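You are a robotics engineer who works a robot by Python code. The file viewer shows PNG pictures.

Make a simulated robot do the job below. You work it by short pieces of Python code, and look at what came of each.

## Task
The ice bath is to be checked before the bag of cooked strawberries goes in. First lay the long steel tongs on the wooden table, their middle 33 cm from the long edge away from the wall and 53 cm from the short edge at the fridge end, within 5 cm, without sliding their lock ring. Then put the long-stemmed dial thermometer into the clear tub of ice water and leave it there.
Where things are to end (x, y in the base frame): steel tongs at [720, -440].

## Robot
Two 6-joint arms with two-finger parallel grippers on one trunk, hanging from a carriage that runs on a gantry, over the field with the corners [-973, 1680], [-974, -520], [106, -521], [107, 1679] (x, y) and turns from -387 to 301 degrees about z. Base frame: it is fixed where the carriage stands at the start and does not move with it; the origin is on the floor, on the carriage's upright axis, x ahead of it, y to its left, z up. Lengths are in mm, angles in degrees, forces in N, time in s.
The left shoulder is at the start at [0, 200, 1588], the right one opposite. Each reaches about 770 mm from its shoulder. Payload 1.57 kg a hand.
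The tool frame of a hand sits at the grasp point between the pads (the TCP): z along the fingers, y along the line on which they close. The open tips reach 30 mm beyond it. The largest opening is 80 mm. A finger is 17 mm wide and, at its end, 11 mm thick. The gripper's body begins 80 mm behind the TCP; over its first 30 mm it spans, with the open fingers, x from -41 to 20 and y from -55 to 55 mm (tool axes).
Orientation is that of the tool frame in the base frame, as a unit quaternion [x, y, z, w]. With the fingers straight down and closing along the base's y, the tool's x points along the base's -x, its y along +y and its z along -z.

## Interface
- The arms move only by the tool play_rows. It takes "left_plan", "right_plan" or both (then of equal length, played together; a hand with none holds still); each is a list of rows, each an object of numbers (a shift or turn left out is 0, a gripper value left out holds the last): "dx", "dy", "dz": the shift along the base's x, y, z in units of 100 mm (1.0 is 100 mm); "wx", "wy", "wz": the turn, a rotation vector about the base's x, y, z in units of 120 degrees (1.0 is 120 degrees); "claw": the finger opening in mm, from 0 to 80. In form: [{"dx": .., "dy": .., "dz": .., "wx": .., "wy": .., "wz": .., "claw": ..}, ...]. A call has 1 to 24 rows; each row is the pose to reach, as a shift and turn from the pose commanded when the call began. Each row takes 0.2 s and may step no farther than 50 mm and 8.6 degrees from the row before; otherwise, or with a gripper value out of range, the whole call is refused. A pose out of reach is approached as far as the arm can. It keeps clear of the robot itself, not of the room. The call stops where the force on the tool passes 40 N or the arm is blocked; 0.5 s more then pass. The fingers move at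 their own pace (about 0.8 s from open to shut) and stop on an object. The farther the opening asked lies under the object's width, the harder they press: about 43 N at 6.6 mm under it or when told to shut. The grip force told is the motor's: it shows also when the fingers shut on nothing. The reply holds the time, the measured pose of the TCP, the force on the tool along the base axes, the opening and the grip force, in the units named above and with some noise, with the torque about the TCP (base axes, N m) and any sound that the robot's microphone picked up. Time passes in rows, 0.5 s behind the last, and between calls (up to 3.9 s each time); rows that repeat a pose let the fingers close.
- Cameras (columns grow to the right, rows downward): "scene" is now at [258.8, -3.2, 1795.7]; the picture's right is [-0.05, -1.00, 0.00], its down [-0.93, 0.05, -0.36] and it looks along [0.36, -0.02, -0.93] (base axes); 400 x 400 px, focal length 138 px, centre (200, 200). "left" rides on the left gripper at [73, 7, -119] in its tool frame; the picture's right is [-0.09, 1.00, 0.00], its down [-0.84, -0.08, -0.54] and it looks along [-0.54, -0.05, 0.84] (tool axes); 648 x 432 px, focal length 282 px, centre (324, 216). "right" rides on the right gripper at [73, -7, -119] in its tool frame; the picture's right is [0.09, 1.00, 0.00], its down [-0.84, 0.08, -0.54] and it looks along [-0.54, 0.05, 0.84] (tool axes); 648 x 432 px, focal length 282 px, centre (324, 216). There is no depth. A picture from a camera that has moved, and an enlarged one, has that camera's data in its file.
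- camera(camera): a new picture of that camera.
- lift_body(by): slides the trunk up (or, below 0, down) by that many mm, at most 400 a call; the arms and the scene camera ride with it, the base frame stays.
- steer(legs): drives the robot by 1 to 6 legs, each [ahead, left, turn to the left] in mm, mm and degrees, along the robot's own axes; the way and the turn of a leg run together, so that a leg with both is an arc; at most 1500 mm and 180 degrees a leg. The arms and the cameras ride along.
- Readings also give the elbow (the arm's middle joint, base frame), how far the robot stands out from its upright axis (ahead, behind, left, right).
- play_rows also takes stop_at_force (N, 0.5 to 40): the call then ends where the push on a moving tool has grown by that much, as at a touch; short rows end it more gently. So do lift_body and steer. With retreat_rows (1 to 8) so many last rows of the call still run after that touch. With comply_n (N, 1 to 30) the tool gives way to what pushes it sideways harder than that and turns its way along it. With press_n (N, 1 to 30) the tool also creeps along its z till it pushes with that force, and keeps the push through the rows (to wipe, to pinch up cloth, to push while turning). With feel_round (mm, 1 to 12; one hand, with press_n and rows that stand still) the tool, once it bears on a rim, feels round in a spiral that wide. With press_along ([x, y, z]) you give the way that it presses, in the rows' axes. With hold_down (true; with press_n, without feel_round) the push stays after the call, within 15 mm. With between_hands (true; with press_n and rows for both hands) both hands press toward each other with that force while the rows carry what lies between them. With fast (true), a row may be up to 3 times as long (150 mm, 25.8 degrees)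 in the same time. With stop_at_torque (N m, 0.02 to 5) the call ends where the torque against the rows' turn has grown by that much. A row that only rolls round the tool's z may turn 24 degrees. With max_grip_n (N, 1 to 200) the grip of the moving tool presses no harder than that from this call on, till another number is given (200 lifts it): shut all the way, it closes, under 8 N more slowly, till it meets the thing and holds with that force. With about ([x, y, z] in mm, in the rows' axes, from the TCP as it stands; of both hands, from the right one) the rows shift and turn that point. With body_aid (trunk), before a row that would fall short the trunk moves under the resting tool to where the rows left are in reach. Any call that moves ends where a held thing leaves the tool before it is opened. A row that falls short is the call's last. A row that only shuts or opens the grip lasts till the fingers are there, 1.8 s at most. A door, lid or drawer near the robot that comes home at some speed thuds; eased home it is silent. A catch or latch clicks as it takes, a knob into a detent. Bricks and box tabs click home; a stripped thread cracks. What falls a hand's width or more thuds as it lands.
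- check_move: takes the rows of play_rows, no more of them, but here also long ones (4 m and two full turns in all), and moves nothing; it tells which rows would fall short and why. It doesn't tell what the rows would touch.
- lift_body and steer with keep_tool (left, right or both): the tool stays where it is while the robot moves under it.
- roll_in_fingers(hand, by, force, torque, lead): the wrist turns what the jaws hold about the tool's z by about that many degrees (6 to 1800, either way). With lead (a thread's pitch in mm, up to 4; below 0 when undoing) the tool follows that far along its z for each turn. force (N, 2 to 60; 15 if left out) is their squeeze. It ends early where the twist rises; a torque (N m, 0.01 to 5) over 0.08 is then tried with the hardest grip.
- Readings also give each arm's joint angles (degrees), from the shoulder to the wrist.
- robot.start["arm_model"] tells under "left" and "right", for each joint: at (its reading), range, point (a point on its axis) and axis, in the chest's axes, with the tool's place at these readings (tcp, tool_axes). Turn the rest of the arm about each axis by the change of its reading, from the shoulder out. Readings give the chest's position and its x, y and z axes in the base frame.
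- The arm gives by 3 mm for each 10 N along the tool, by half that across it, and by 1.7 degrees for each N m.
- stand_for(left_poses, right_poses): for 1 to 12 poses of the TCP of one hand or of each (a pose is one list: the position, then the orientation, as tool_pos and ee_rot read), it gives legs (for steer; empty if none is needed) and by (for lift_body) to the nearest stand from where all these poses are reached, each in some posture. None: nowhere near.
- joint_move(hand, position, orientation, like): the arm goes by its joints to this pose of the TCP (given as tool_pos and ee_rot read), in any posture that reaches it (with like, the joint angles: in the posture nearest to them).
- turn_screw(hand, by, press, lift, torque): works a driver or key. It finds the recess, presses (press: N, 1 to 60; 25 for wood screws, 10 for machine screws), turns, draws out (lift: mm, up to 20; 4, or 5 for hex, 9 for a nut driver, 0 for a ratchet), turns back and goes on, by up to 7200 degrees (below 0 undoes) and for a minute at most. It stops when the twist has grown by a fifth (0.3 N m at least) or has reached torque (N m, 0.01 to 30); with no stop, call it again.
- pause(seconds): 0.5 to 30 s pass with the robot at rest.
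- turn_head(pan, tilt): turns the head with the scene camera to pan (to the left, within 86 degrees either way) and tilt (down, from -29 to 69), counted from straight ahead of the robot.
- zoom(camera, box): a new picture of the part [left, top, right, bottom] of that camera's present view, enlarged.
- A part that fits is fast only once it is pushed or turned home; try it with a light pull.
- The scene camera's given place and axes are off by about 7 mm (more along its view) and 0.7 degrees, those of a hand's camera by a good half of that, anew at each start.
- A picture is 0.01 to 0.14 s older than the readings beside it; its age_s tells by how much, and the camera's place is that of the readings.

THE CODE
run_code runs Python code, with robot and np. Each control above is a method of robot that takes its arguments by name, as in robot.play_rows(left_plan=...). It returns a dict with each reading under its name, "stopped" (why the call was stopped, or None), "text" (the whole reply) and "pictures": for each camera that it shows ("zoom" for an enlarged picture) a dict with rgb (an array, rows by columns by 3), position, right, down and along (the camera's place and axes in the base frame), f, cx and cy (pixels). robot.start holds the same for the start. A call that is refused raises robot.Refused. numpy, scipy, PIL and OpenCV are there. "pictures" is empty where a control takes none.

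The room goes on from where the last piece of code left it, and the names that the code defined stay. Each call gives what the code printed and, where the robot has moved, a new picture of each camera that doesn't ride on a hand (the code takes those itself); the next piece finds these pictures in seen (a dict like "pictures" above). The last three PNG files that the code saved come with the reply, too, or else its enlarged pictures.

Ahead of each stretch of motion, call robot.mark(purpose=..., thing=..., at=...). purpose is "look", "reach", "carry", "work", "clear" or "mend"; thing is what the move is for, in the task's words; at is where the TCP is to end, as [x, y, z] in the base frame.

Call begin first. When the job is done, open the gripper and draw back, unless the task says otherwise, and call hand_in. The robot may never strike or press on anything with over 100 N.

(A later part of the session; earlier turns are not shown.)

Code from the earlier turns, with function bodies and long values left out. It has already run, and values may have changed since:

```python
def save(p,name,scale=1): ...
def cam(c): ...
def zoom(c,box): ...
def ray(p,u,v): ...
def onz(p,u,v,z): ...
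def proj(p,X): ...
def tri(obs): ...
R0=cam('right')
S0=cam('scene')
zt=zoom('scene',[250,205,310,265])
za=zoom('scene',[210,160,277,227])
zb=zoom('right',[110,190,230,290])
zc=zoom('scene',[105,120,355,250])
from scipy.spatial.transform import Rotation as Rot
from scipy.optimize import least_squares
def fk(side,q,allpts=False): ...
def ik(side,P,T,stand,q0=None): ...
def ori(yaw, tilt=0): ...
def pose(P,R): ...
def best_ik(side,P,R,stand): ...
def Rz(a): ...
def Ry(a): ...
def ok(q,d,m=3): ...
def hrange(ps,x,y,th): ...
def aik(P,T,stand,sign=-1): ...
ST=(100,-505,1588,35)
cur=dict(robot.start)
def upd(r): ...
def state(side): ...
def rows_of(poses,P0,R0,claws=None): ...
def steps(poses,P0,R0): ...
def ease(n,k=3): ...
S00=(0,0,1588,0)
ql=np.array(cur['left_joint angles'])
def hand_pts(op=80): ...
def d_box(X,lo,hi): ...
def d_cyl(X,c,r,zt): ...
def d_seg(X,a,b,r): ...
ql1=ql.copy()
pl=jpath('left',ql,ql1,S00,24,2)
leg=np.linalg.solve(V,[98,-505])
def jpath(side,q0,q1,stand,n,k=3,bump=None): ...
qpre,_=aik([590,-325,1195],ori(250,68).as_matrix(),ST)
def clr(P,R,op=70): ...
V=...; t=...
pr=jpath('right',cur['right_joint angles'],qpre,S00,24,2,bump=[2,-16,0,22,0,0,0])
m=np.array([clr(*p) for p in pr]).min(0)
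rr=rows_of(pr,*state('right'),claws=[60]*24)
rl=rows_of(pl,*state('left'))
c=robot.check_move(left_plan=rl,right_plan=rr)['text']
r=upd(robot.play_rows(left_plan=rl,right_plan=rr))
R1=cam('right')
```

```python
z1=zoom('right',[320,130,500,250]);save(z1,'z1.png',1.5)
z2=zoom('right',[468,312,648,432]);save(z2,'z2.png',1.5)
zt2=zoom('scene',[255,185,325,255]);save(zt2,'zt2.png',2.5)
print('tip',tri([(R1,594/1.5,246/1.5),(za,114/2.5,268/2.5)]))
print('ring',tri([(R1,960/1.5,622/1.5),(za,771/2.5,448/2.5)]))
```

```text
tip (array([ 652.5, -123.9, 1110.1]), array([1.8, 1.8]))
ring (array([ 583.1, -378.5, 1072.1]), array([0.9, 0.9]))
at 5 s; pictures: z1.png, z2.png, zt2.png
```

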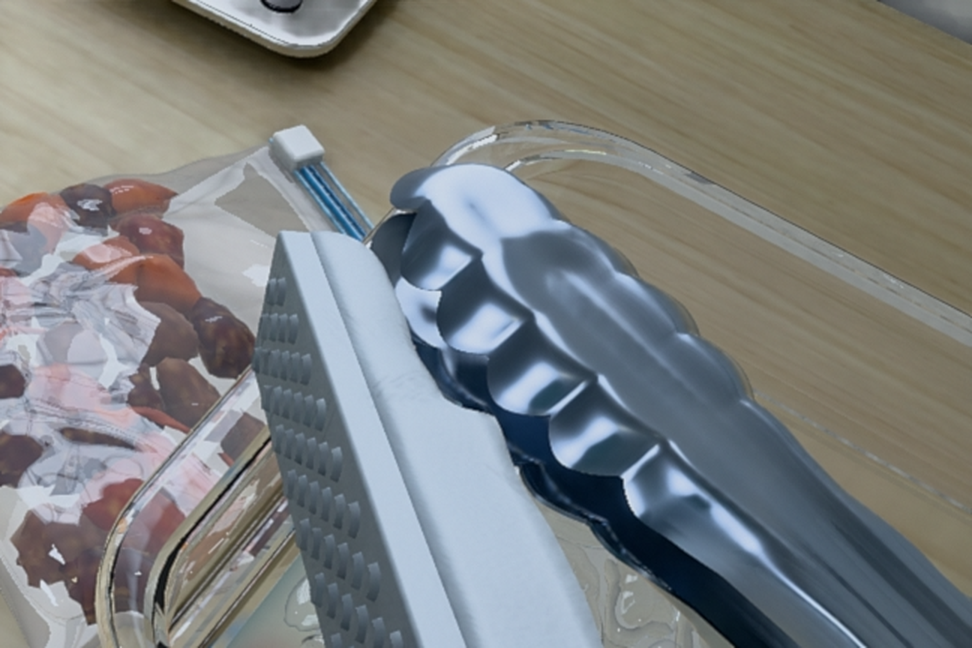

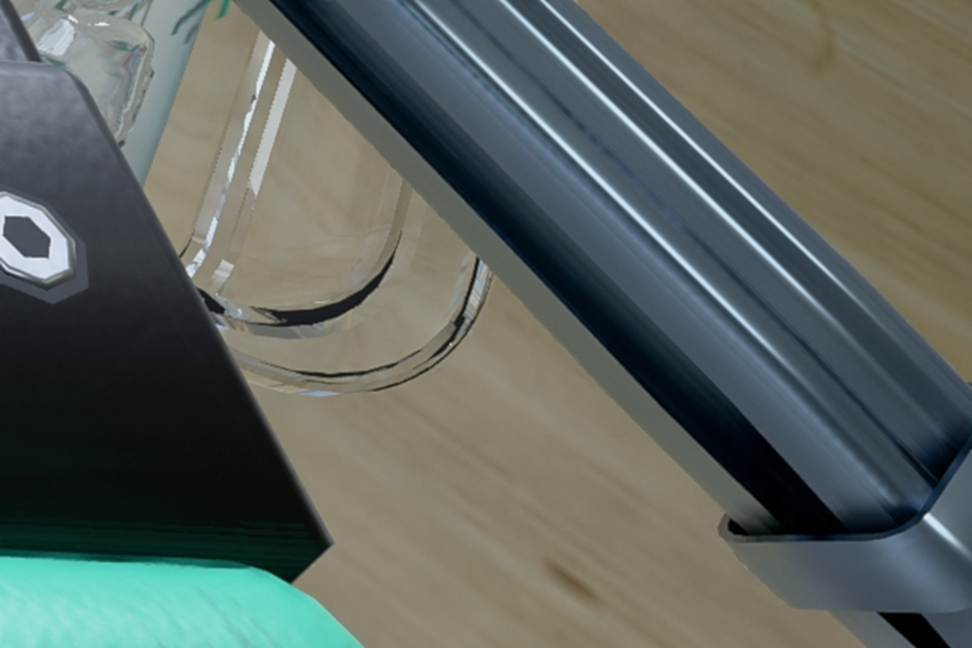

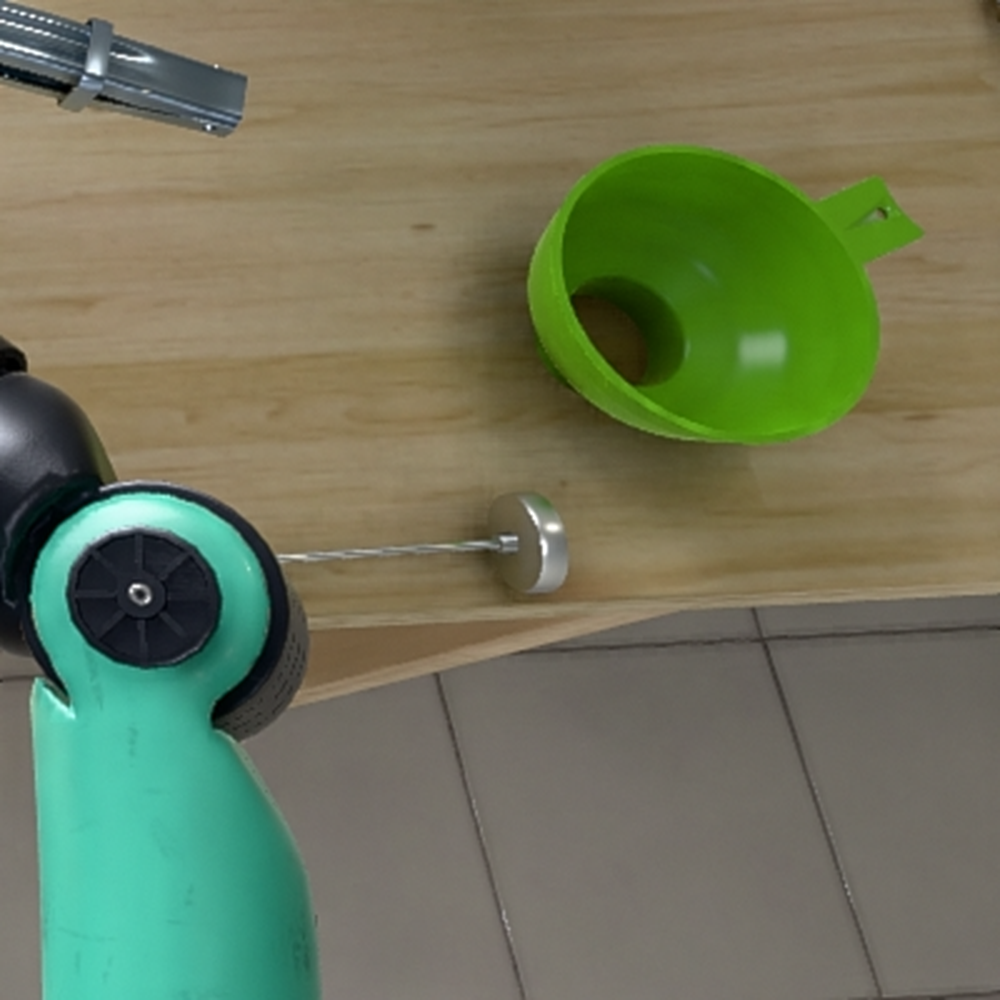

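```python
r=upd(robot.steer(legs=[[float(leg[0]),float(leg[1]),35]]));print(r['text'])
R2=cam('right');save(R2,'R2.png',1.5)
S2=cam('scene');print({k:v for k,v in S2.items() if k!='rgb'})
u,v=proj(S2,[620,-260,1080]);zs2=zoom('scene',[u-40,v-40,u+40,v+40]);save(zs2,'zs2.png',2.5)
```

```text
clock: 8.5
left_tool_pos: [205.0, 1.0, 993.4]
left_ee_rot: [0.714, -0.7, -0.006, -0.026]
left_force: [-0.6, -0.4, -0.6]
left_moment: [-0.01, 0.01, -0.01]
left_opening: 79.9
left_grasp_force: 0.1
left_joint angles: [21.9, 42.1, 0.0, 11.2, -0.1, -50.3, 34.2]
left_elbow: [106.3, -148.4, 1384.8]
right_tool_pos: [587.2, -323.8, 1195.0]
right_ee_rot: [0.679, 0.475, 0.459, -0.321]
right_force: [0.0, 0.2, -0.3]
right_moment: [0.01, -0.02, 0.03]
right_opening: 60.1
right_grasp_force: 0.1
right_joint angles: [9.3, 13.3, 0.0, 79.6, 57.9, -50.0, 114.2]
right_elbow: [304.1, -625.1, 1300.5]
trunk travel left (down, up): [-587.0, 49.0]
robot x, y, heading: [95.0, -507.8, 35.3]
stands out: [554.0, 94.0, 394.0, 313.0]
chest position: [98.3, -503.3, 1588.7]
chest axes: [[0.8195, 0.5731, 0.0], [-0.5731, 0.8195, 0.0], [0.0, -0.0001, 1.0]]
head pan, tilt: [-3.1, 68.8]
{'position': array([ 311.1, -358.1, 1795.6]), 'right': array([ 0.5278, -0.8494,  0.    ]), 'down': array([-0.7916, -0.4919, -0.3624]), 'along': array([ 0.3078,  0.1913, -0.932 ]), 'f': 137.8, 'cx': 200.0, 'cy': 200.0, 'age_s': 0.026}
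at 9 s; pictures: scene, R2.png, zs2.png
```

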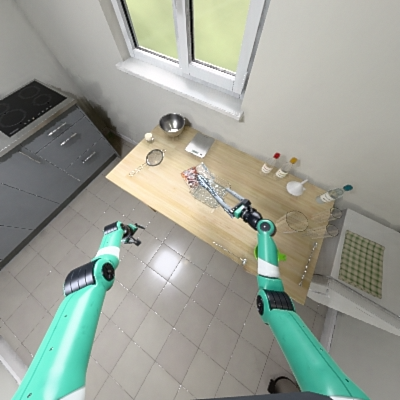

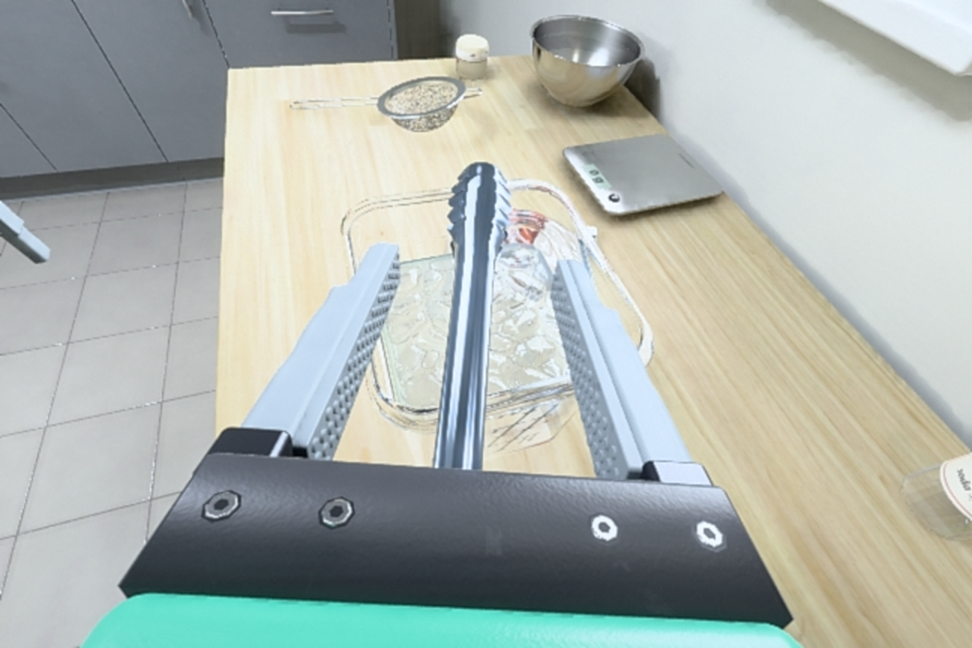

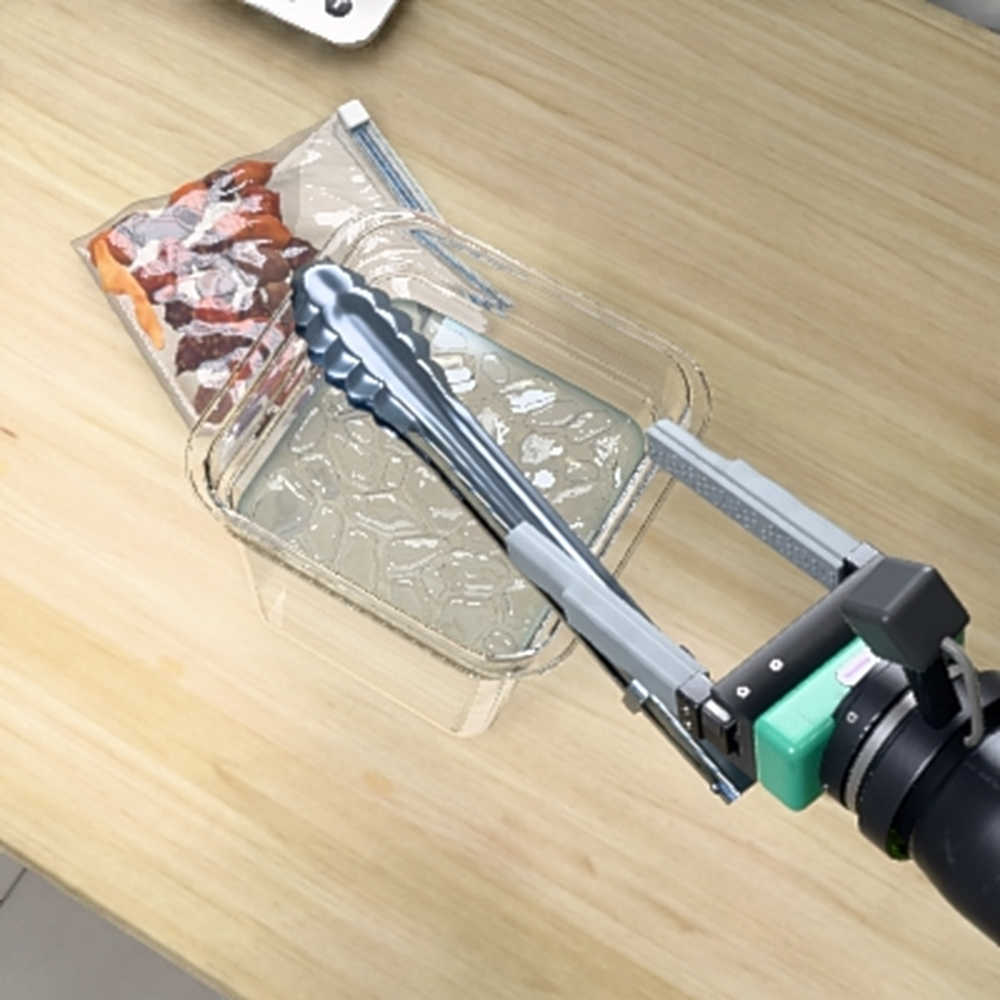

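```python
z3=zoom('right',[200,95,455,265]);save(z3,'z3.png',1.5)
z4=zoom('right',[200,170,455,340]);save(z4,'z4.png',1.5)
print('pin',tri([(zs2,717/2.5,789/2.5),(za,889/2.5,505/2.5)]))
print('ring low corner',tri([(zs2,632/2.5,710/2.5),(za,742/2.5,487/2.5)]))
print('slider',tri([(zs2,351/2.5,111/2.5),(z1,297/1.5,142/1.5),(zc,376/2.5,429/2.5)]))
print('slider scene only',tri([(zs2,351/2.5,111/2.5),(zc,376/2.5,429/2.5)]))
print('bag corner',tri([(zs2,71/2.5,243/2.5),(R1,433/1.5,268/1.5)]))
print('scale button',tri([(R2,615/1.5,198/1.5),(R1,558/1.5,193/1.5)]),tri([(R2,615/1.5,198/1.5),(R1,558/1.5,193/1.5),(zc,351/2.5,401/2.5)]))
print('table corner',tri([(R2,228/1.5,69/1.5),(zc,44/2.5,705/2.5)]))
u,v=proj(S2,[410,-520,910]);zs3=zoom('scene',[u-30,v-30,u+30,v+30]);save(zs3,'zs3.png',2.5)
```

```text
pin (array([ 545.7, -403.9, 1098.2]), array([0.4, 0.4]))
ring low corner (array([ 561.9, -357.9, 1084.5]), array([0.6, 0.6]))
slider (array([872.6, -26. , 904.8]), array([3. , 5.5, 3. ]))
slider scene only (array([872.2, -28.8, 908.2]), array([1., 1.]))
bag corner (array([705.9,  70. , 902.2]), array([3.1, 3.1]))
scale button (array([933.3,  26.8, 911.4]), array([0.2, 0.2])) (array([925.8,  19.1, 919.9]), array([1.2, 4.4, 4. ]))
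table corner (array([390.5, 521.2, 902.6]), array([1.4, 1.4]))
at 9 s; pictures: z3.png, z4.png, zs3.png
```

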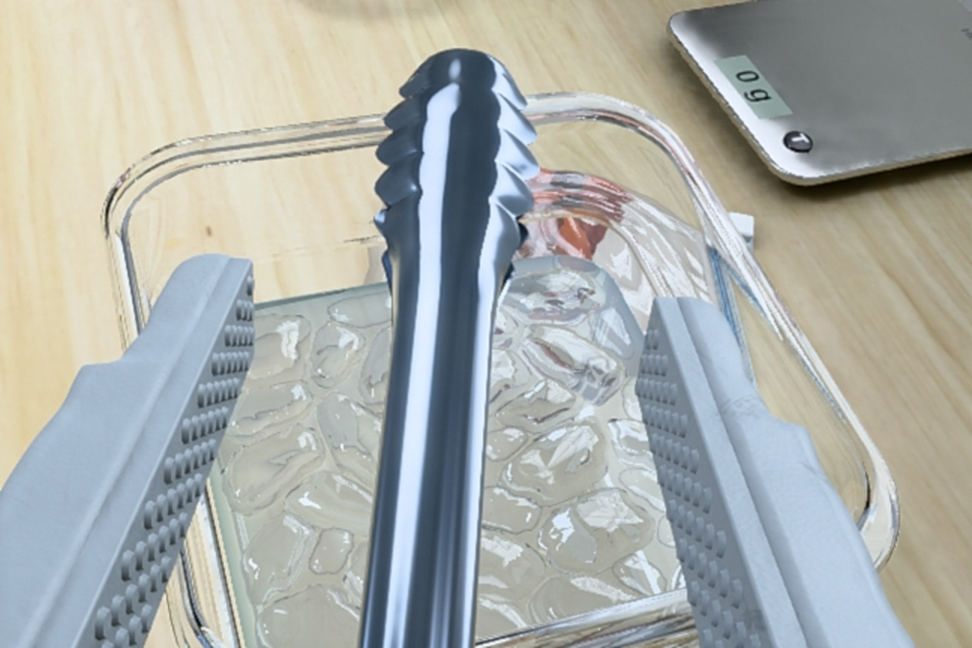

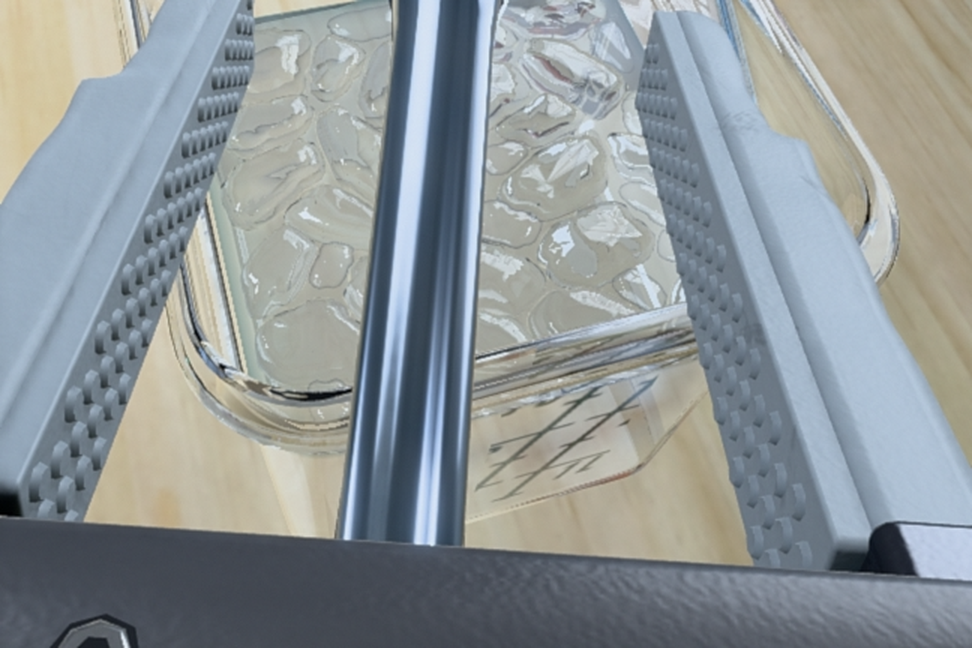

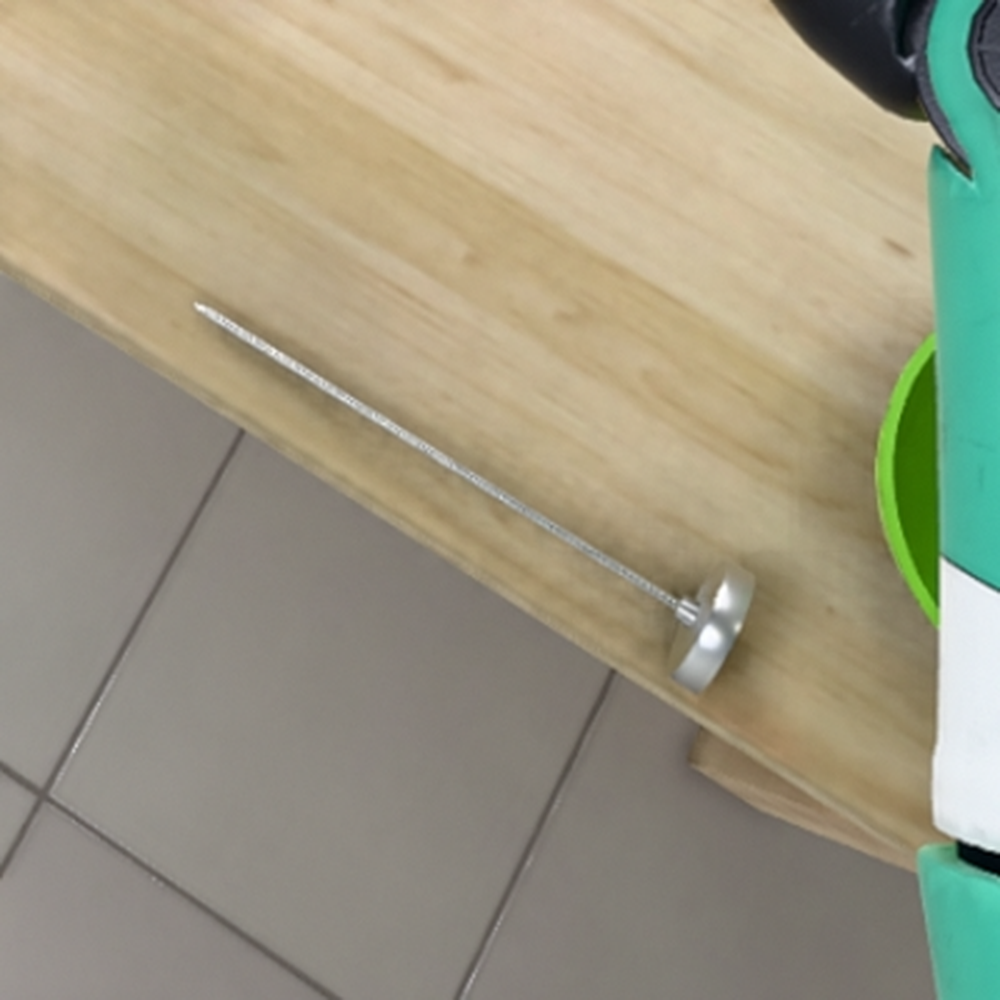

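```python
for p in (R0,zb,R1,z1,z2,R2,z3,z4): p['kind']='r'
for p in (S0,zt,za,zc,zt2,S2,zs2,zs3): p['kind']='s'
CAL={'r':np.zeros(6),'s':np.zeros(6)}
def cor(p,cal=None):
    c=(cal or CAL)[p['kind']];M=np.array([p['right'],p['down'],p['along']]).T
    M2=M@Rot.from_rotvec(np.radians(c[3:])).as_matrix()
    q=dict(p);q.update(position=p['position']+M@c[:3],right=M2[:,0],down=M2[:,1],along=M2[:,2]);return q
def o(p,u,v,s): return (p,(u+.5)/s,(v+.5)/s)
tracks=dict(
 ttip=[o(R0,556,366,1.5),o(zt,116,269,2),o(zs3,194,304,2.5)],
 junc=[o(zt,548,240,2),o(zs3,694,616,2.5),o(zb,392,322,1.5),o(zt2,515,544,2.5)],
 pin=[o(zs2,717,789,2.5),o(za,889,505,2.5)],
 slider=[o(zs2,351,111,2.5),o(z1,297,142,1.5),o(zc,376,429,2.5),o(z3,741,223,1.5)],
 bag=[o(zs2,71,243,2.5),o(R1,433,268,1.5)],
 btn=[o(z3,797,141,1.5),o(R1,558,193,1.5),o(zc,351,401,2.5),o(zs2,338,3,2.5)],
 corner=[o(R2,228,69,1.5),o(zc,44,705,2.5)],
 knot=[o(zs3,897,246,2.5),o(zt2,423,227,2.5)],
 curl=[o(za,779,148,2.5),o(z2,829,42,1.5)],
 knot2=[o(za,630,693,2.5),o(z2,568,581,1.5)])
Pn,Rn=state('right')
known=[(Pn+Rn.apply([7,30,30]),[o(zs2,648,430,2.5),o(z3,655,298,1.5)]),(Pn+Rn.apply([7,-30,30]),[o(zs2,522,522,2.5),o(z3,252,261,1.5)])]
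print(Rn.as_matrix().round(2))
for X,ob in known: print([(proj(p,X)-[u,v]).round(1) for p,u,v in ob])
names=list(tracks);X0=np.array([tri(tracks[n])[0] for n in names])
def res(v):
    cal={'r':v[:6],'s':v[6:12]};Xs=v[13:].reshape(-1,3);out=[]
    for n,X in zip(names,Xs):
        for p,u,w in tracks[n]: out+=list((proj(cor(p,cal),X)-[u,w])/p['f']/0.003)
    for X,ob in known:
        for p,u,w in ob: out+=list((proj(cor(p,cal),X)-[u,w])/p['f']/(0.003 if p['kind']=='s' else 0.008))
    for n in ('corner','knot','curl','knot2'): out.append((Xs[names.index(n)][2]-v[12])/.5)
    out.append((Xs[0][2]-v[12]-1.5)/.5)
    return np.r_[out,v[:3]/3,v[3:6]/.4,v[6:9]/[5,5,8],v[9:12]/.7]
s=least_squares(res,np.r_[np.zeros(12),900,X0.ravel()],loss='soft_l1')
print(s.x[:13].round(2),np.abs(s.fun).max());print(dict(zip(names,s.x[13:].reshape(-1,3).round(1).tolist())));print(s.fun.round(1))
CAL={'r':s.x[:6],'s':s.x[6:12]}
```

```text
[[ 0.13  0.94  0.32]
 [ 0.35 -0.34  0.87]
 [ 0.93  0.   -0.37]]
[array([-5.3,  0.2]), array([6. , 4.4])]
[array([-1.8, -1.7]), array([7.5, 6.1])]
[ 1.6300e+00  1.2300e+00 -1.0000e-01  3.0000e-02  2.0000e-02 -3.0000e-01
  2.3000e-01 -2.2300e+00  5.1000e-01 -1.7000e-01 -2.0000e-01 -3.6000e-01
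  8.9671e+02] 32.109741618716214
{'ttip': [413.1, -394.1, 898.2], 'junc': [412.5, -594.3, 917.5], 'pin': [547.6, -402.0, 1096.2], 'slider': [872.7, -22.9, 902.3], 'bag': [700.9, 66.8, 907.0], 'btn': [928.4, 22.1, 915.7], 'corner': [388.1, 526.1, 896.7], 'knot': [572.1, -607.5, 896.7], 'curl': [828.3, -501.5, 896.7], 'knot2': [638.4, -459.0, 896.7]}
[  0.2  -0.2   0.3  -0.2   0.8  -0.2  -0.2   0.3   0.6   0.3   0.1   0.1
  -0.1   0.1   0.1  -0.3   0.1   0.4  -0.    0.    0.5  -0.3  -0.6   0.
  -0.4   0.3   0.1   0.   -0.   -0.    0.1  -0.1   0.3   0.   -0.4   0.3
  -0.2   0.1  -0.7   0.3  -0.2  -1.1   0.2   0.1  -0.2   0.1  -0.9   0.6
   0.4  -0.1  22.3 -32.1  -0.6   0.2  -1.2   0.5  -0.2   0.    0.3  -0.4
   0.1   0.   -0.    0.   -0.    0.    0.    0.5   0.4  -0.    0.1   0.1
  -0.7   0.   -0.4   0.1  -0.2  -0.3  -0.5]
at 9 s; pictures: none, as the robot has not moved
```

```python
del tracks['knot2'];names=list(tracks);X0=np.array([tri(tracks[n])[0] for n in names])
def res(v):
    cal={'r':v[:6],'s':v[6:12]};Xs=v[13:].reshape(-1,3);out=[]
    for n,X in zip(names,Xs):
        for p,u,w in tracks[n]: out+=list((proj(cor(p,cal),X)-[u,w])/p['f']/0.002)
    for X,ob in known:
        for p,u,w in ob: out+=list((proj(cor(p,cal),X)-[u,w])/p['f']/(0.003 if p['kind']=='s' else 0.008))
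    for n in ('corner','knot','curl'): out.append((Xs[names.index(n)][2]-v[12])/.5)
    out.append((Xs[0][2]-v[12]-1.5)/.5)
    return np.r_[out,v[:3]/3,v[3:6]/.4,v[6:9]/[5,5,8],v[9:12]/.7]
s=least_squares(res,np.r_[np.zeros(12),900,X0.ravel()],loss='soft_l1')
np.set_printoptions(suppress=True)
print(s.x[:13].round(2),np.abs(s.fun).max());print(dict(zip(names,s.x[13:].reshape(-1,3).round(1).tolist())))
CAL={'r':s.x[:6],'s':s.x[6:12]}
rim=[(z3,1.5,0,[(125,175),(180,140),(280,127),(380,114),(580,92),(640,107),(680,138),(760,265),(830,385),(880,465),(101,215),(115,310)]),
(z1,1.5,0,[(450,145),(540,120),(620,138),(800,225),(965,308)]),(z2,1.5,0,[(320,395),(420,372),(480,315)]),
(zs2,2.5,0,[(184,462),(200,420),(260,325),(345,225),(400,208),(450,222),(560,285),(680,350),(712,400)]),
(za,2.5,0,[(130,145),(190,130),(350,124),(500,121),(570,160),(595,225),(620,340),(645,470)]),
(z1,1.5,-4,[(97,590),(125,505),(200,420)]),(z4,1.5,-4,[(172,340),(200,400),(250,437),(320,455)]),(zs2,2.5,-4,[(650,530),(560,665),(210,515)])]
def sdf(X,cx,cy,a,hw,rc):
    q=np.abs((Rz(a).T@(X-[cx,cy,0]))[:2])-(hw-rc);return np.linalg.norm(np.maximum(q,0))+min(q.max(),0)-rc
def rres(v): return [sdf(onz(cor(p),(u+.5)/sc,(w+.5)/sc,v[5]+dz),*v[:5]) for p,sc,dz,pts in rim for u,w in pts]
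t=least_squares(rres,[636,-224,0,98,35,1080],loss='soft_l1');print('rim',t.x.round(1),t.fun.round(1));RIM=t.x
# tongs: centre plane from z3/z4, heights from side view
for z in (1095,1105):
    print(z,[onz(cor(p),u/1.5,v/1.5,z).round(1) for p,u,v in ((z4,337,535),(z4,465,540),(z3,392,330),(z3,491,335),(z3,376,185),(z3,534,200),(z3,460,48))])
```

```text
[  2.16   1.36  -1.01   0.05   0.04  -0.53   1.19  -2.12   0.74  -0.15
  -0.27  -0.37 896.46] 1.3136112966515174
{'ttip': [413.1, -393.3, 898.0], 'junc': [412.9, -593.9, 918.1], 'pin': [547.9, -402.0, 1095.9], 'slider': [872.4, -23.0, 903.6], 'bag': [701.4, 67.0, 906.4], 'btn': [927.9, 22.0, 917.1], 'corner': [386.9, 525.8, 896.4], 'knot': [572.4, -607.2, 896.5], 'curl': [831.3, -503.3, 896.5]}
rim [ 633.8 -219.     0.2   98.5   43.8 1083.6] [-3.   1.   0.5  0.8  2.4  2.7 -0.5 -3.  -4.7 -2.9 -5.5 -7.8  3.   2.4
 -1.6 -3.5 -2.7 -1.5 -0.6  0.2 -0.8 -1.2  2.4 -0.3 -0.5 -1.5 -3.8 -0.6
  4.9  1.9 -0.2 -0.6  0.9  3.2  2.6  3.   2.8  1.7  3.5  3.6 -6.6 -2.7
 -0.2  1.9  4.8  4.  -5.2]
1095 [array([ 567.9, -340.5, 1095. ]), array([ 591.5, -348.3, 1095. ]), array([ 611.2, -220.6, 1095. ]), array([ 636.2, -228.1, 1095. ]), array([ 621.4, -165.2, 1095. ]), array([ 665.1, -180.7, 1095. ]), array([ 665.5, -105.6, 1095. ])]
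1105 [array([ 567.3, -343.5, 1105. ]), array([ 589.8, -350.9, 1105. ]), array([ 608.6, -229.2, 1105. ]), array([ 632.4, -236.4, 1105. ]), array([ 618.3, -176.4, 1105. ]), array([ 659.9, -191.2, 1105. ]), array([ 660.3, -119.6, 1105. ])]
at 9 s; pictures: none, as the robot has not moved
```

```python
e=np.array([np.cos(np.radians(70)),np.sin(np.radians(70)),0]);nn=np.array([e[1],-e[0],0]);C0=np.array([579,-346,0.])
def onside(p,u,v,off):
    oo,d=ray(cor(p),u,v);t=(off-(oo-C0)@nn)/(d@nn);X=oo+t*d;return round(float((X-C0)@e)),round(float(X[2]),1)
print('low',[onside(z2,u/1.5,v/1.5,-11) for u,v in ((235,0),(720,515))],onside(z1,720/1.5,647/1.5,-12),onside(R1,710/1.5,418/1.5,-11))
print('seam',[onside(z2,u/1.5,v/1.5,-12.3) for u,v in ((270,0),(790,535))],onside(z1,770/1.5,647/1.5,-14))
print('top',[onside(z2,u/1.5,v/1.5,9) for u,v in ((575,0),(972,385))],onside(z1,970/1.5,605/1.5,10))
print('tip',onside(z1,398/1.5,185/1.5,0),onside(z1,470/1.5,163/1.5,3))
print('ring', onside(z2,722/1.5,527/1.5,-14),onside(z2,920/1.5,530/1.5,-11))
print('hinge',(onz(cor(za),928/2.5,478/2.5,1104)-C0)@e,'tip',(onz(cor(za),113/2.5,268/2.5,1100)-C0)@e)
def rres(v): return [sdf2(onz(cor(p),(u+.5)/sc,(w+.5)/sc,v[5]+dz*v[7]/4),*v[:5],v[6]) for p,sc,dz,pts in rim for u,w in pts]
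def sdf2(X,cx,cy,a,hw,rc,hy):
    q=np.abs((Rz(a).T@(X-[cx,cy,0]))[:2])-(np.array([hw,hy])-rc);return np.linalg.norm(np.maximum(q,0))+min(q.max(),0)-rc
t=least_squares(rres,[636,-224,0,98,35,1080,98,4],loss='soft_l1');print('rim',t.x.round(1),t.fun.round(1));RIM=t.x
```

```text
low [(71, 1085.2), (-6, 1084.0)] (136, 1087.8) (107, 1079.0)
seam [(69, 1092.5), (-8, 1092.6)] (131, 1099.1)
top [(50, 1112.2), (-4, 1110.5)] (118, 1111.4)
tip (240, 1099.7) (229, 1113.8)
ring (-6, 1086.3) (-8, 1108.0)
hinge -72.01086657059804 tip 237.21109078845058
rim [ 637.  -219.3   -0.2   93.9   38.3 1082.   101.7    2.2] [-0.5  0.4 -0.6 -0.1  1.   1.6  0.2 -0.4 -1.9 -1.8  0.4  0.2  0.4  0.6
 -1.1 -0.2  0.9  0.3 -1.2 -1.7 -0.9 -3.8 -0.  -3.1 -1.9  0.5 -1.4 -0.8
  0.8  0.1  2.   1.9  1.3 -0.2 -0.5  0.2  0.6  1.   0.4  0.4 -0.4 -0.2
 -0.5 -0.4  1.3  1.9  0.7]
at 9 s; pictures: none, as the robot has not moved
```

```python
from scipy.spatial.transform import Slerp
def stand():
    c=cur['chest position'];a=cur['chest axes'][0];return (c[0],c[1],c[2]-1,np.degrees(np.arctan2(a[1],a[0])))
def line(P0,R0,P1,R1,n,k=3):
    sl=Slerp([0,1],Rot.concatenate([R0,R1]));return [(np.array(P0)+(np.array(P1)-P0)*s,sl(min(s,1))) for s in ease(n,k)]
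def brief(r):
    print('stopped',r['stopped']);print('\n'.join(l for l in r['text'].split('\n') if not l.startswith(('left','head','stands','chest axes','robot x'))))
def hc(name=None,box=None):
    p=cam('right') if box is None else zoom('right',box);p['kind']='r'
    if name: save(p,name,1.5)
    return p
def sz(X,h,name):
    S=cam('scene');u,v=proj(S,X);p=zoom('scene',[u-h,v-h,u+h,v+h]);p['kind']='s';save(p,name,2.5);return p
PA=C0+e*72+[0,0,1111];RA=ori(250,50)
ps=line(*state('right'),PA,RA,8)
for P,R in ps: print(P.round(),aik(P,R.as_matrix(),stand()))
rows=rows_of(ps,*state('right'),claws=[50]*8);c=robot.check_move(right_plan=rows)['text'];print(c);assert 'every row' in c
robot.mark(purpose='reach',thing='steel tongs',at=PA.round().tolist())
r=upd(robot.play_rows(right_plan=rows));brief(r)
R3=hc('R3.png');s3=sz(PA,35,'s3.png')
```

```text
[ 588. -321. 1190.] (array([  8.6,  13.5,   0. ,  79. ,  56.6, -49.5, 115.1]), 460)
[ 590. -316. 1181.] (array([  7.6,  14.9,   0. ,  76.5,  54.5, -48.9, 116.1]), 466)
[ 593. -309. 1167.] (array([  6.2,  17.1,   0. ,  72.4,  51.5, -48. , 117.6]), 475)
[ 595. -301. 1153.] (array([  4.7,  19.6,   0. ,  67.6,  48.7, -46.9, 118.9]), 486)
[ 598. -293. 1139.] (array([  3.3,  22.5,   0. ,  62. ,  46.2, -45.5, 120. ]), 497)
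[ 601. -286. 1125.] (array([  2. ,  25.9,   0. ,  55.2,  44.1, -43.7, 120.6]), 509)
[ 603. -281. 1116.] (array([  1.1,  28.6,   0. ,  49.8,  43.1, -42.1, 120.5]), 517)
[ 604. -278. 1111.] (array([  0.7,  30.1,   0. ,  46.6,  42.8, -41.1, 120.3]), 521)
every row is in reach
stopped None
clock: 10.7
right_tool_pos: [603.6, -279.2, 1111.8]
right_ee_rot: [0.741, 0.523, 0.345, -0.243]
right_force: [0.9, 0.5, -0.7]
right_moment: [0.02, 0.0, -0.03]
right_opening: 49.9
right_grasp_force: 0.0
right_joint angles: [0.8, 30.6, 0.0, 45.9, 43.2, -41.4, 119.5]
right_elbow: [363.2, -564.4, 1345.0]
right joints allow a turn about the tool's z of: [50.0, -290.0]
trunk travel left (down, up): [-587.0, 49.0]
chest position: [98.5, -503.8, 1588.5]
at 11 s; pictures: scene, R3.png, s3.png
```

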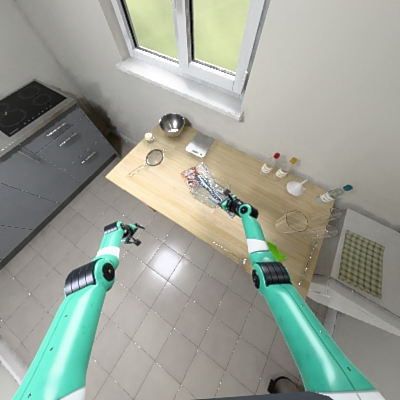

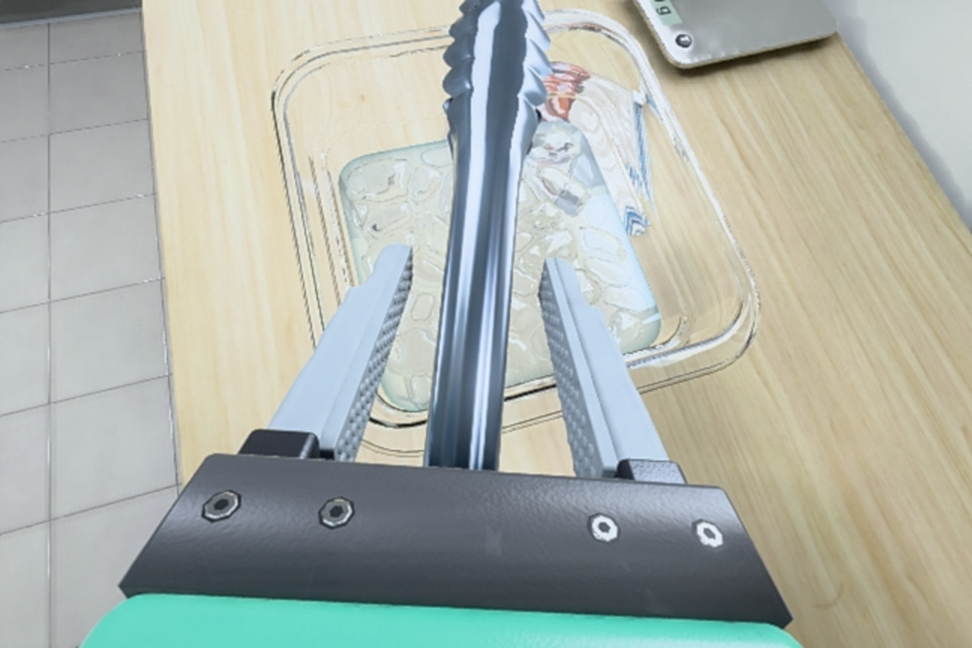

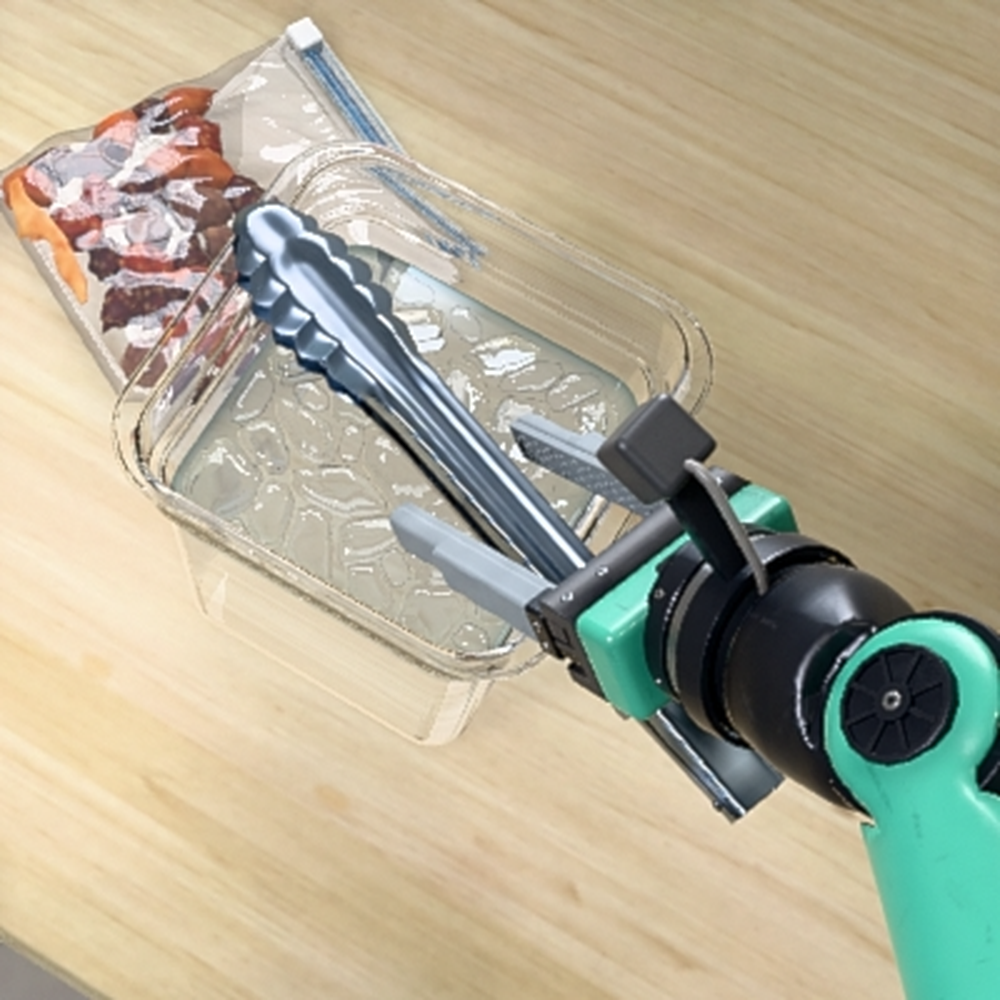

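```python
r=upd(robot.play_rows(right_plan=[{'claw':0}],max_grip_n=25));brief(r)
from scipy.interpolate import BSpline
def bez(ctrl,n,k=3):
    ctrl=np.array(ctrl,float);m=len(ctrl);deg=min(3,m-1)
    kn=np.r_[np.zeros(deg),np.linspace(0,1,m-deg+1),np.ones(deg)];sp=BSpline(kn,ctrl,deg)
    t=np.linspace(0,1,400);Y=sp(t);L=np.r_[0,np.cumsum(np.linalg.norm(np.diff(Y,axis=0),axis=1))]
    return sp(np.interp(ease(n,k)*L[-1],L,t))
e2=np.array([np.cos(np.radians(50)),np.sin(np.radians(50)),0]);PB=np.array([720,-440,1108])-12*e2
ctrl=[[*PA,250],[PA[0],PA[1],1146,250],[615,-295,1147,249],[670,-385,1147,238],[PB[0],PB[1],1145,230],[*PB,230]]
ps=[(y[:3],ori(y[3],50)) for y in bez(ctrl,14)]
for P,R in ps: print(P.round(),aik(P,R.as_matrix(),stand()))
rows=rows_of(ps,PA,RA);c=robot.check_move(right_plan=rows)['text'];print(c)
assert 'every row' in c and 15<cur['right_opening']<30 and cur['right_grasp_force']>15
robot.mark(purpose='carry',thing='steel tongs',at=[round(PB[0]),round(PB[1]),927])
r=upd(robot.play_rows(right_plan=rows));brief(r)
R4=hc('R4.png');s4=sz([690,-360,1080],50,'s4.png')
```

```text
stopped None
clock: 12.0
right_tool_pos: [603.6, -279.1, 1111.9]
right_ee_rot: [0.742, 0.521, 0.346, -0.242]
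right_force: [0.2, 0.5, 0.3]
right_mean force: [-0.04, -0.31, 0.16]
right_moment: [0.04, 0.04, -0.02]
right_opening: 25.0
right_grasp_force: 22.0
right_joint angles: [0.7, 30.5, 0.0, 46.1, 42.9, -41.2, 120.0]
right_elbow: [363.2, -564.4, 1345.0]
right joints allow a turn about the tool's z of: [50.0, -290.0]
trunk travel left (down, up): [-587.0, 49.0]
chest position: [98.4, -503.8, 1588.5]
[ 604. -278. 1118.] (array([  0.6,  29.3,   0. ,  49.9,  41. , -42.9, 122.8]), 517)
[ 605. -280. 1132.] (array([  0.8,  28. ,   0. ,  55.5,  38.2, -46.4, 126.7]), 508)
[ 612. -292. 1146.] (array([  2.5,  26.8,   0. ,  61.2,  36.2, -50.3, 129.6]), 498)
[ 623. -309. 1147.] (array([  4.8,  26. ,   0. ,  62.8,  36.1, -51.3, 129.7]), 495)
[ 634. -327. 1147.] (array([  7.1,  25.3,   0. ,  64. ,  36.1, -51.8, 129.8]), 493)
[ 645. -344. 1147.] (array([  9.4,  24.8,   0. ,  64.8,  36. , -52.2, 129.8]), 492)
[ 656. -362. 1147.] (array([ 11.6,  24.5,   0. ,  65.2,  36. , -52.4, 129.8]), 491)
[ 667. -379. 1147.] (array([ 13.9,  24.5,   0. ,  65.3,  36.1, -52.4, 129.7]), 491)
[ 678. -397. 1146.] (array([ 16.1,  24.6,   0. ,  65. ,  36.2, -52.3, 129.6]), 491)
[ 689. -414. 1145.] (array([ 18.3,  25. ,   0. ,  64. ,  36.5, -51.8, 129.1]), 493)
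[ 700. -431. 1140.] (array([ 20.3,  25.7,   0. ,  61.6,  37.3, -50.5, 127.8]), 498)
[ 709. -445. 1128.] (array([ 22. ,  27.1,   0. ,  56.3,  39.4, -47.3, 124.6]), 507)
[ 712. -449. 1115.] (array([ 22.4,  28.4,   0. ,  50.7,  42.1, -44.1, 120.8]), 516)
[ 712. -449. 1108.] (array([ 22.5,  29.2,   0. ,  47.5,  43.9, -42.3, 118.4]), 520)
every row is in reach
stopped None
clock: 15.3
right_tool_pos: [712.4, -449.9, 1108.8]
right_ee_rot: [0.822, 0.383, 0.381, -0.18]
right_force: [0.3, -0.3, -1.9]
right_moment: [-0.04, 0.04, 0.01]
right_opening: 25.0
right_grasp_force: 21.3
right_joint angles: [22.7, 29.8, 0.0, 46.3, 44.4, -42.3, 117.6]
right_elbow: [386.0, -629.8, 1340.2]
right joints allow a turn about the tool's z of: [50.0, -290.0]
trunk travel left (down, up): [-587.0, 49.0]
chest position: [98.4, -503.8, 1588.5]
at 15 s; pictures: scene, R4.png, s4.png
```

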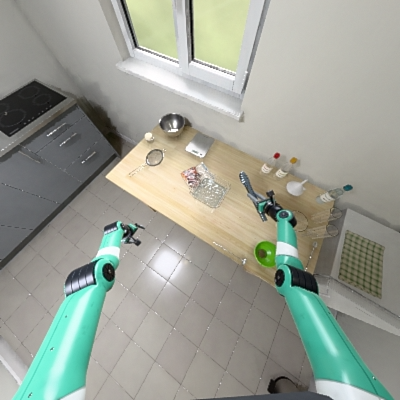

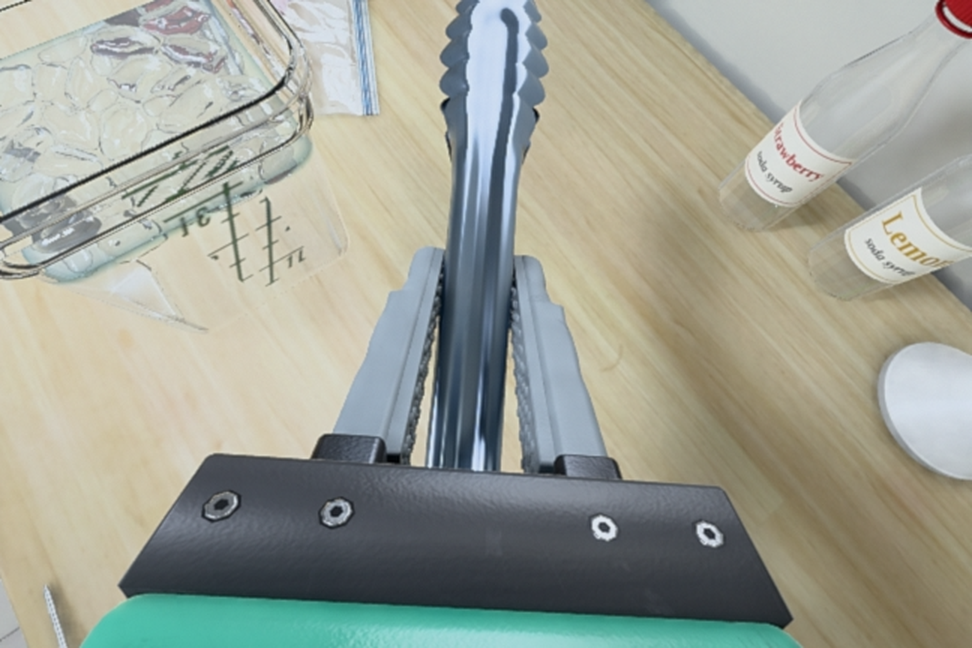

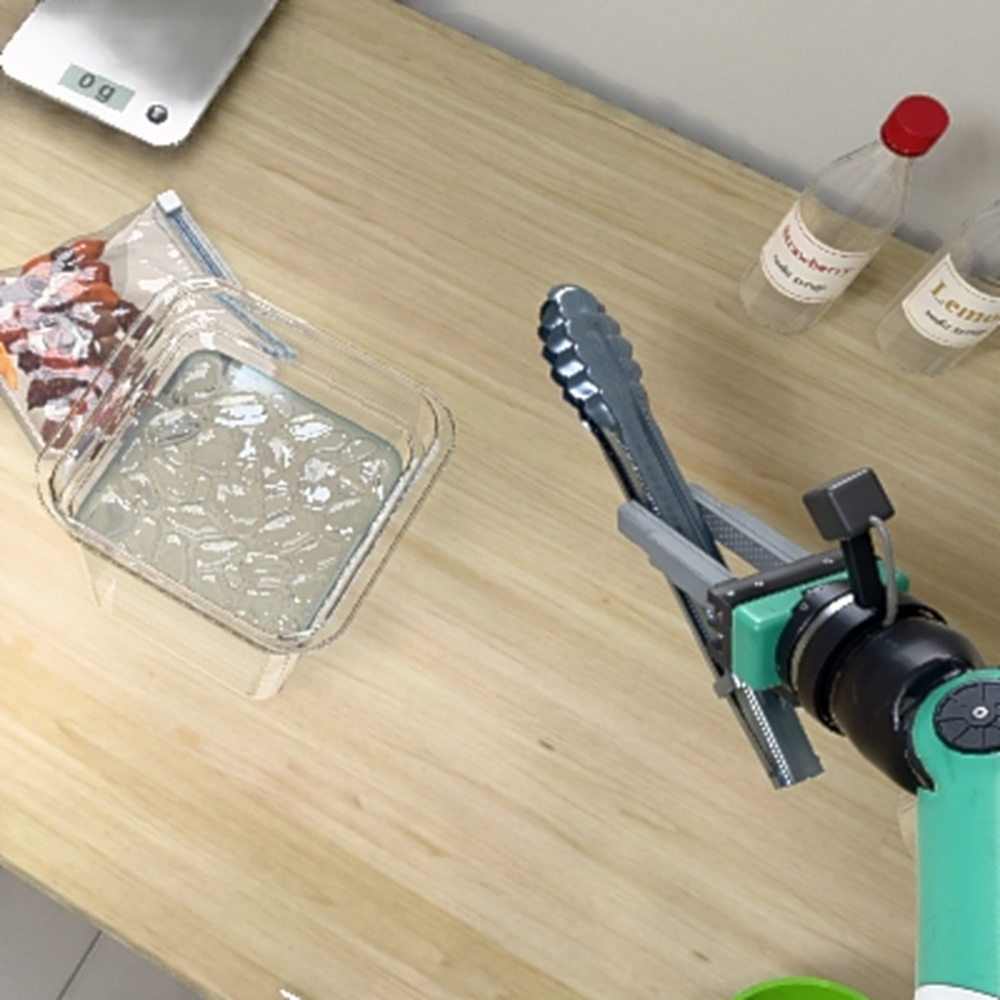

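```python
s4b=sz([637,-219,1070],28,'s4b.png')
r=upd(robot.lift_body(by=-166));brief(r)
z=cur['right_tool_pos'][2];dz=922-z
r=upd(robot.play_rows(right_plan=[{'dz':float(d)/100} for d in np.r_[np.linspace(0,dz+10,4)[1:],np.linspace(dz+10,dz,8)[1:]]],stop_at_force=3));brief(r)
R5=hc('R5.png');s5=sz([720,-440,920],45,'s5.png')
```

```text
stopped None
clock: 17.8
right_tool_pos: [712.3, -450.6, 941.8]
right_ee_rot: [0.822, 0.384, 0.381, -0.18]
right_force: [0.2, 0.4, -1.5]
right_moment: [0.02, 0.01, 0.04]
right_opening: 25.0
right_grasp_force: 21.7
right_joint angles: [22.7, 29.9, 0.0, 46.1, 44.5, -42.2, 117.5]
right_elbow: [386.3, -632.6, 1176.9]
trunk travel left (down, up): [-421.0, 215.0]
chest position: [97.8, -505.2, 1421.3]
stopped stopped in row 10 (right hand): the force on the tool changed by as much as was asked; the commanded pose now lies on the row's line, as far along as the tool got
clock: 20.3
right_tool_pos: [713.2, -450.0, 925.0]
right_ee_rot: [0.821, 0.384, 0.382, -0.18]
right_force: [0.9, -0.8, 0.5]
right_moment: [-0.01, -0.06, -0.03]
right_opening: 25.0
right_grasp_force: 21.8
right_joint angles: [22.7, 32.9, 0.0, 36.1, 50.7, -37.4, 109.4]
right_elbow: [400.8, -630.3, 1182.9]
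right joints allow a turn about the tool's z of: [60.0, -280.0]
trunk travel left (down, up): [-422.0, 214.0]
chest position: [98.0, -505.2, 1421.2]
stopped in row 10 (right hand): the force on the tool changed by as much as was asked; the commanded pose now lies on the row's line, as far along as the tool got
at 20 s; pictures: scene, s4b.png, R5.png, s5.png
```

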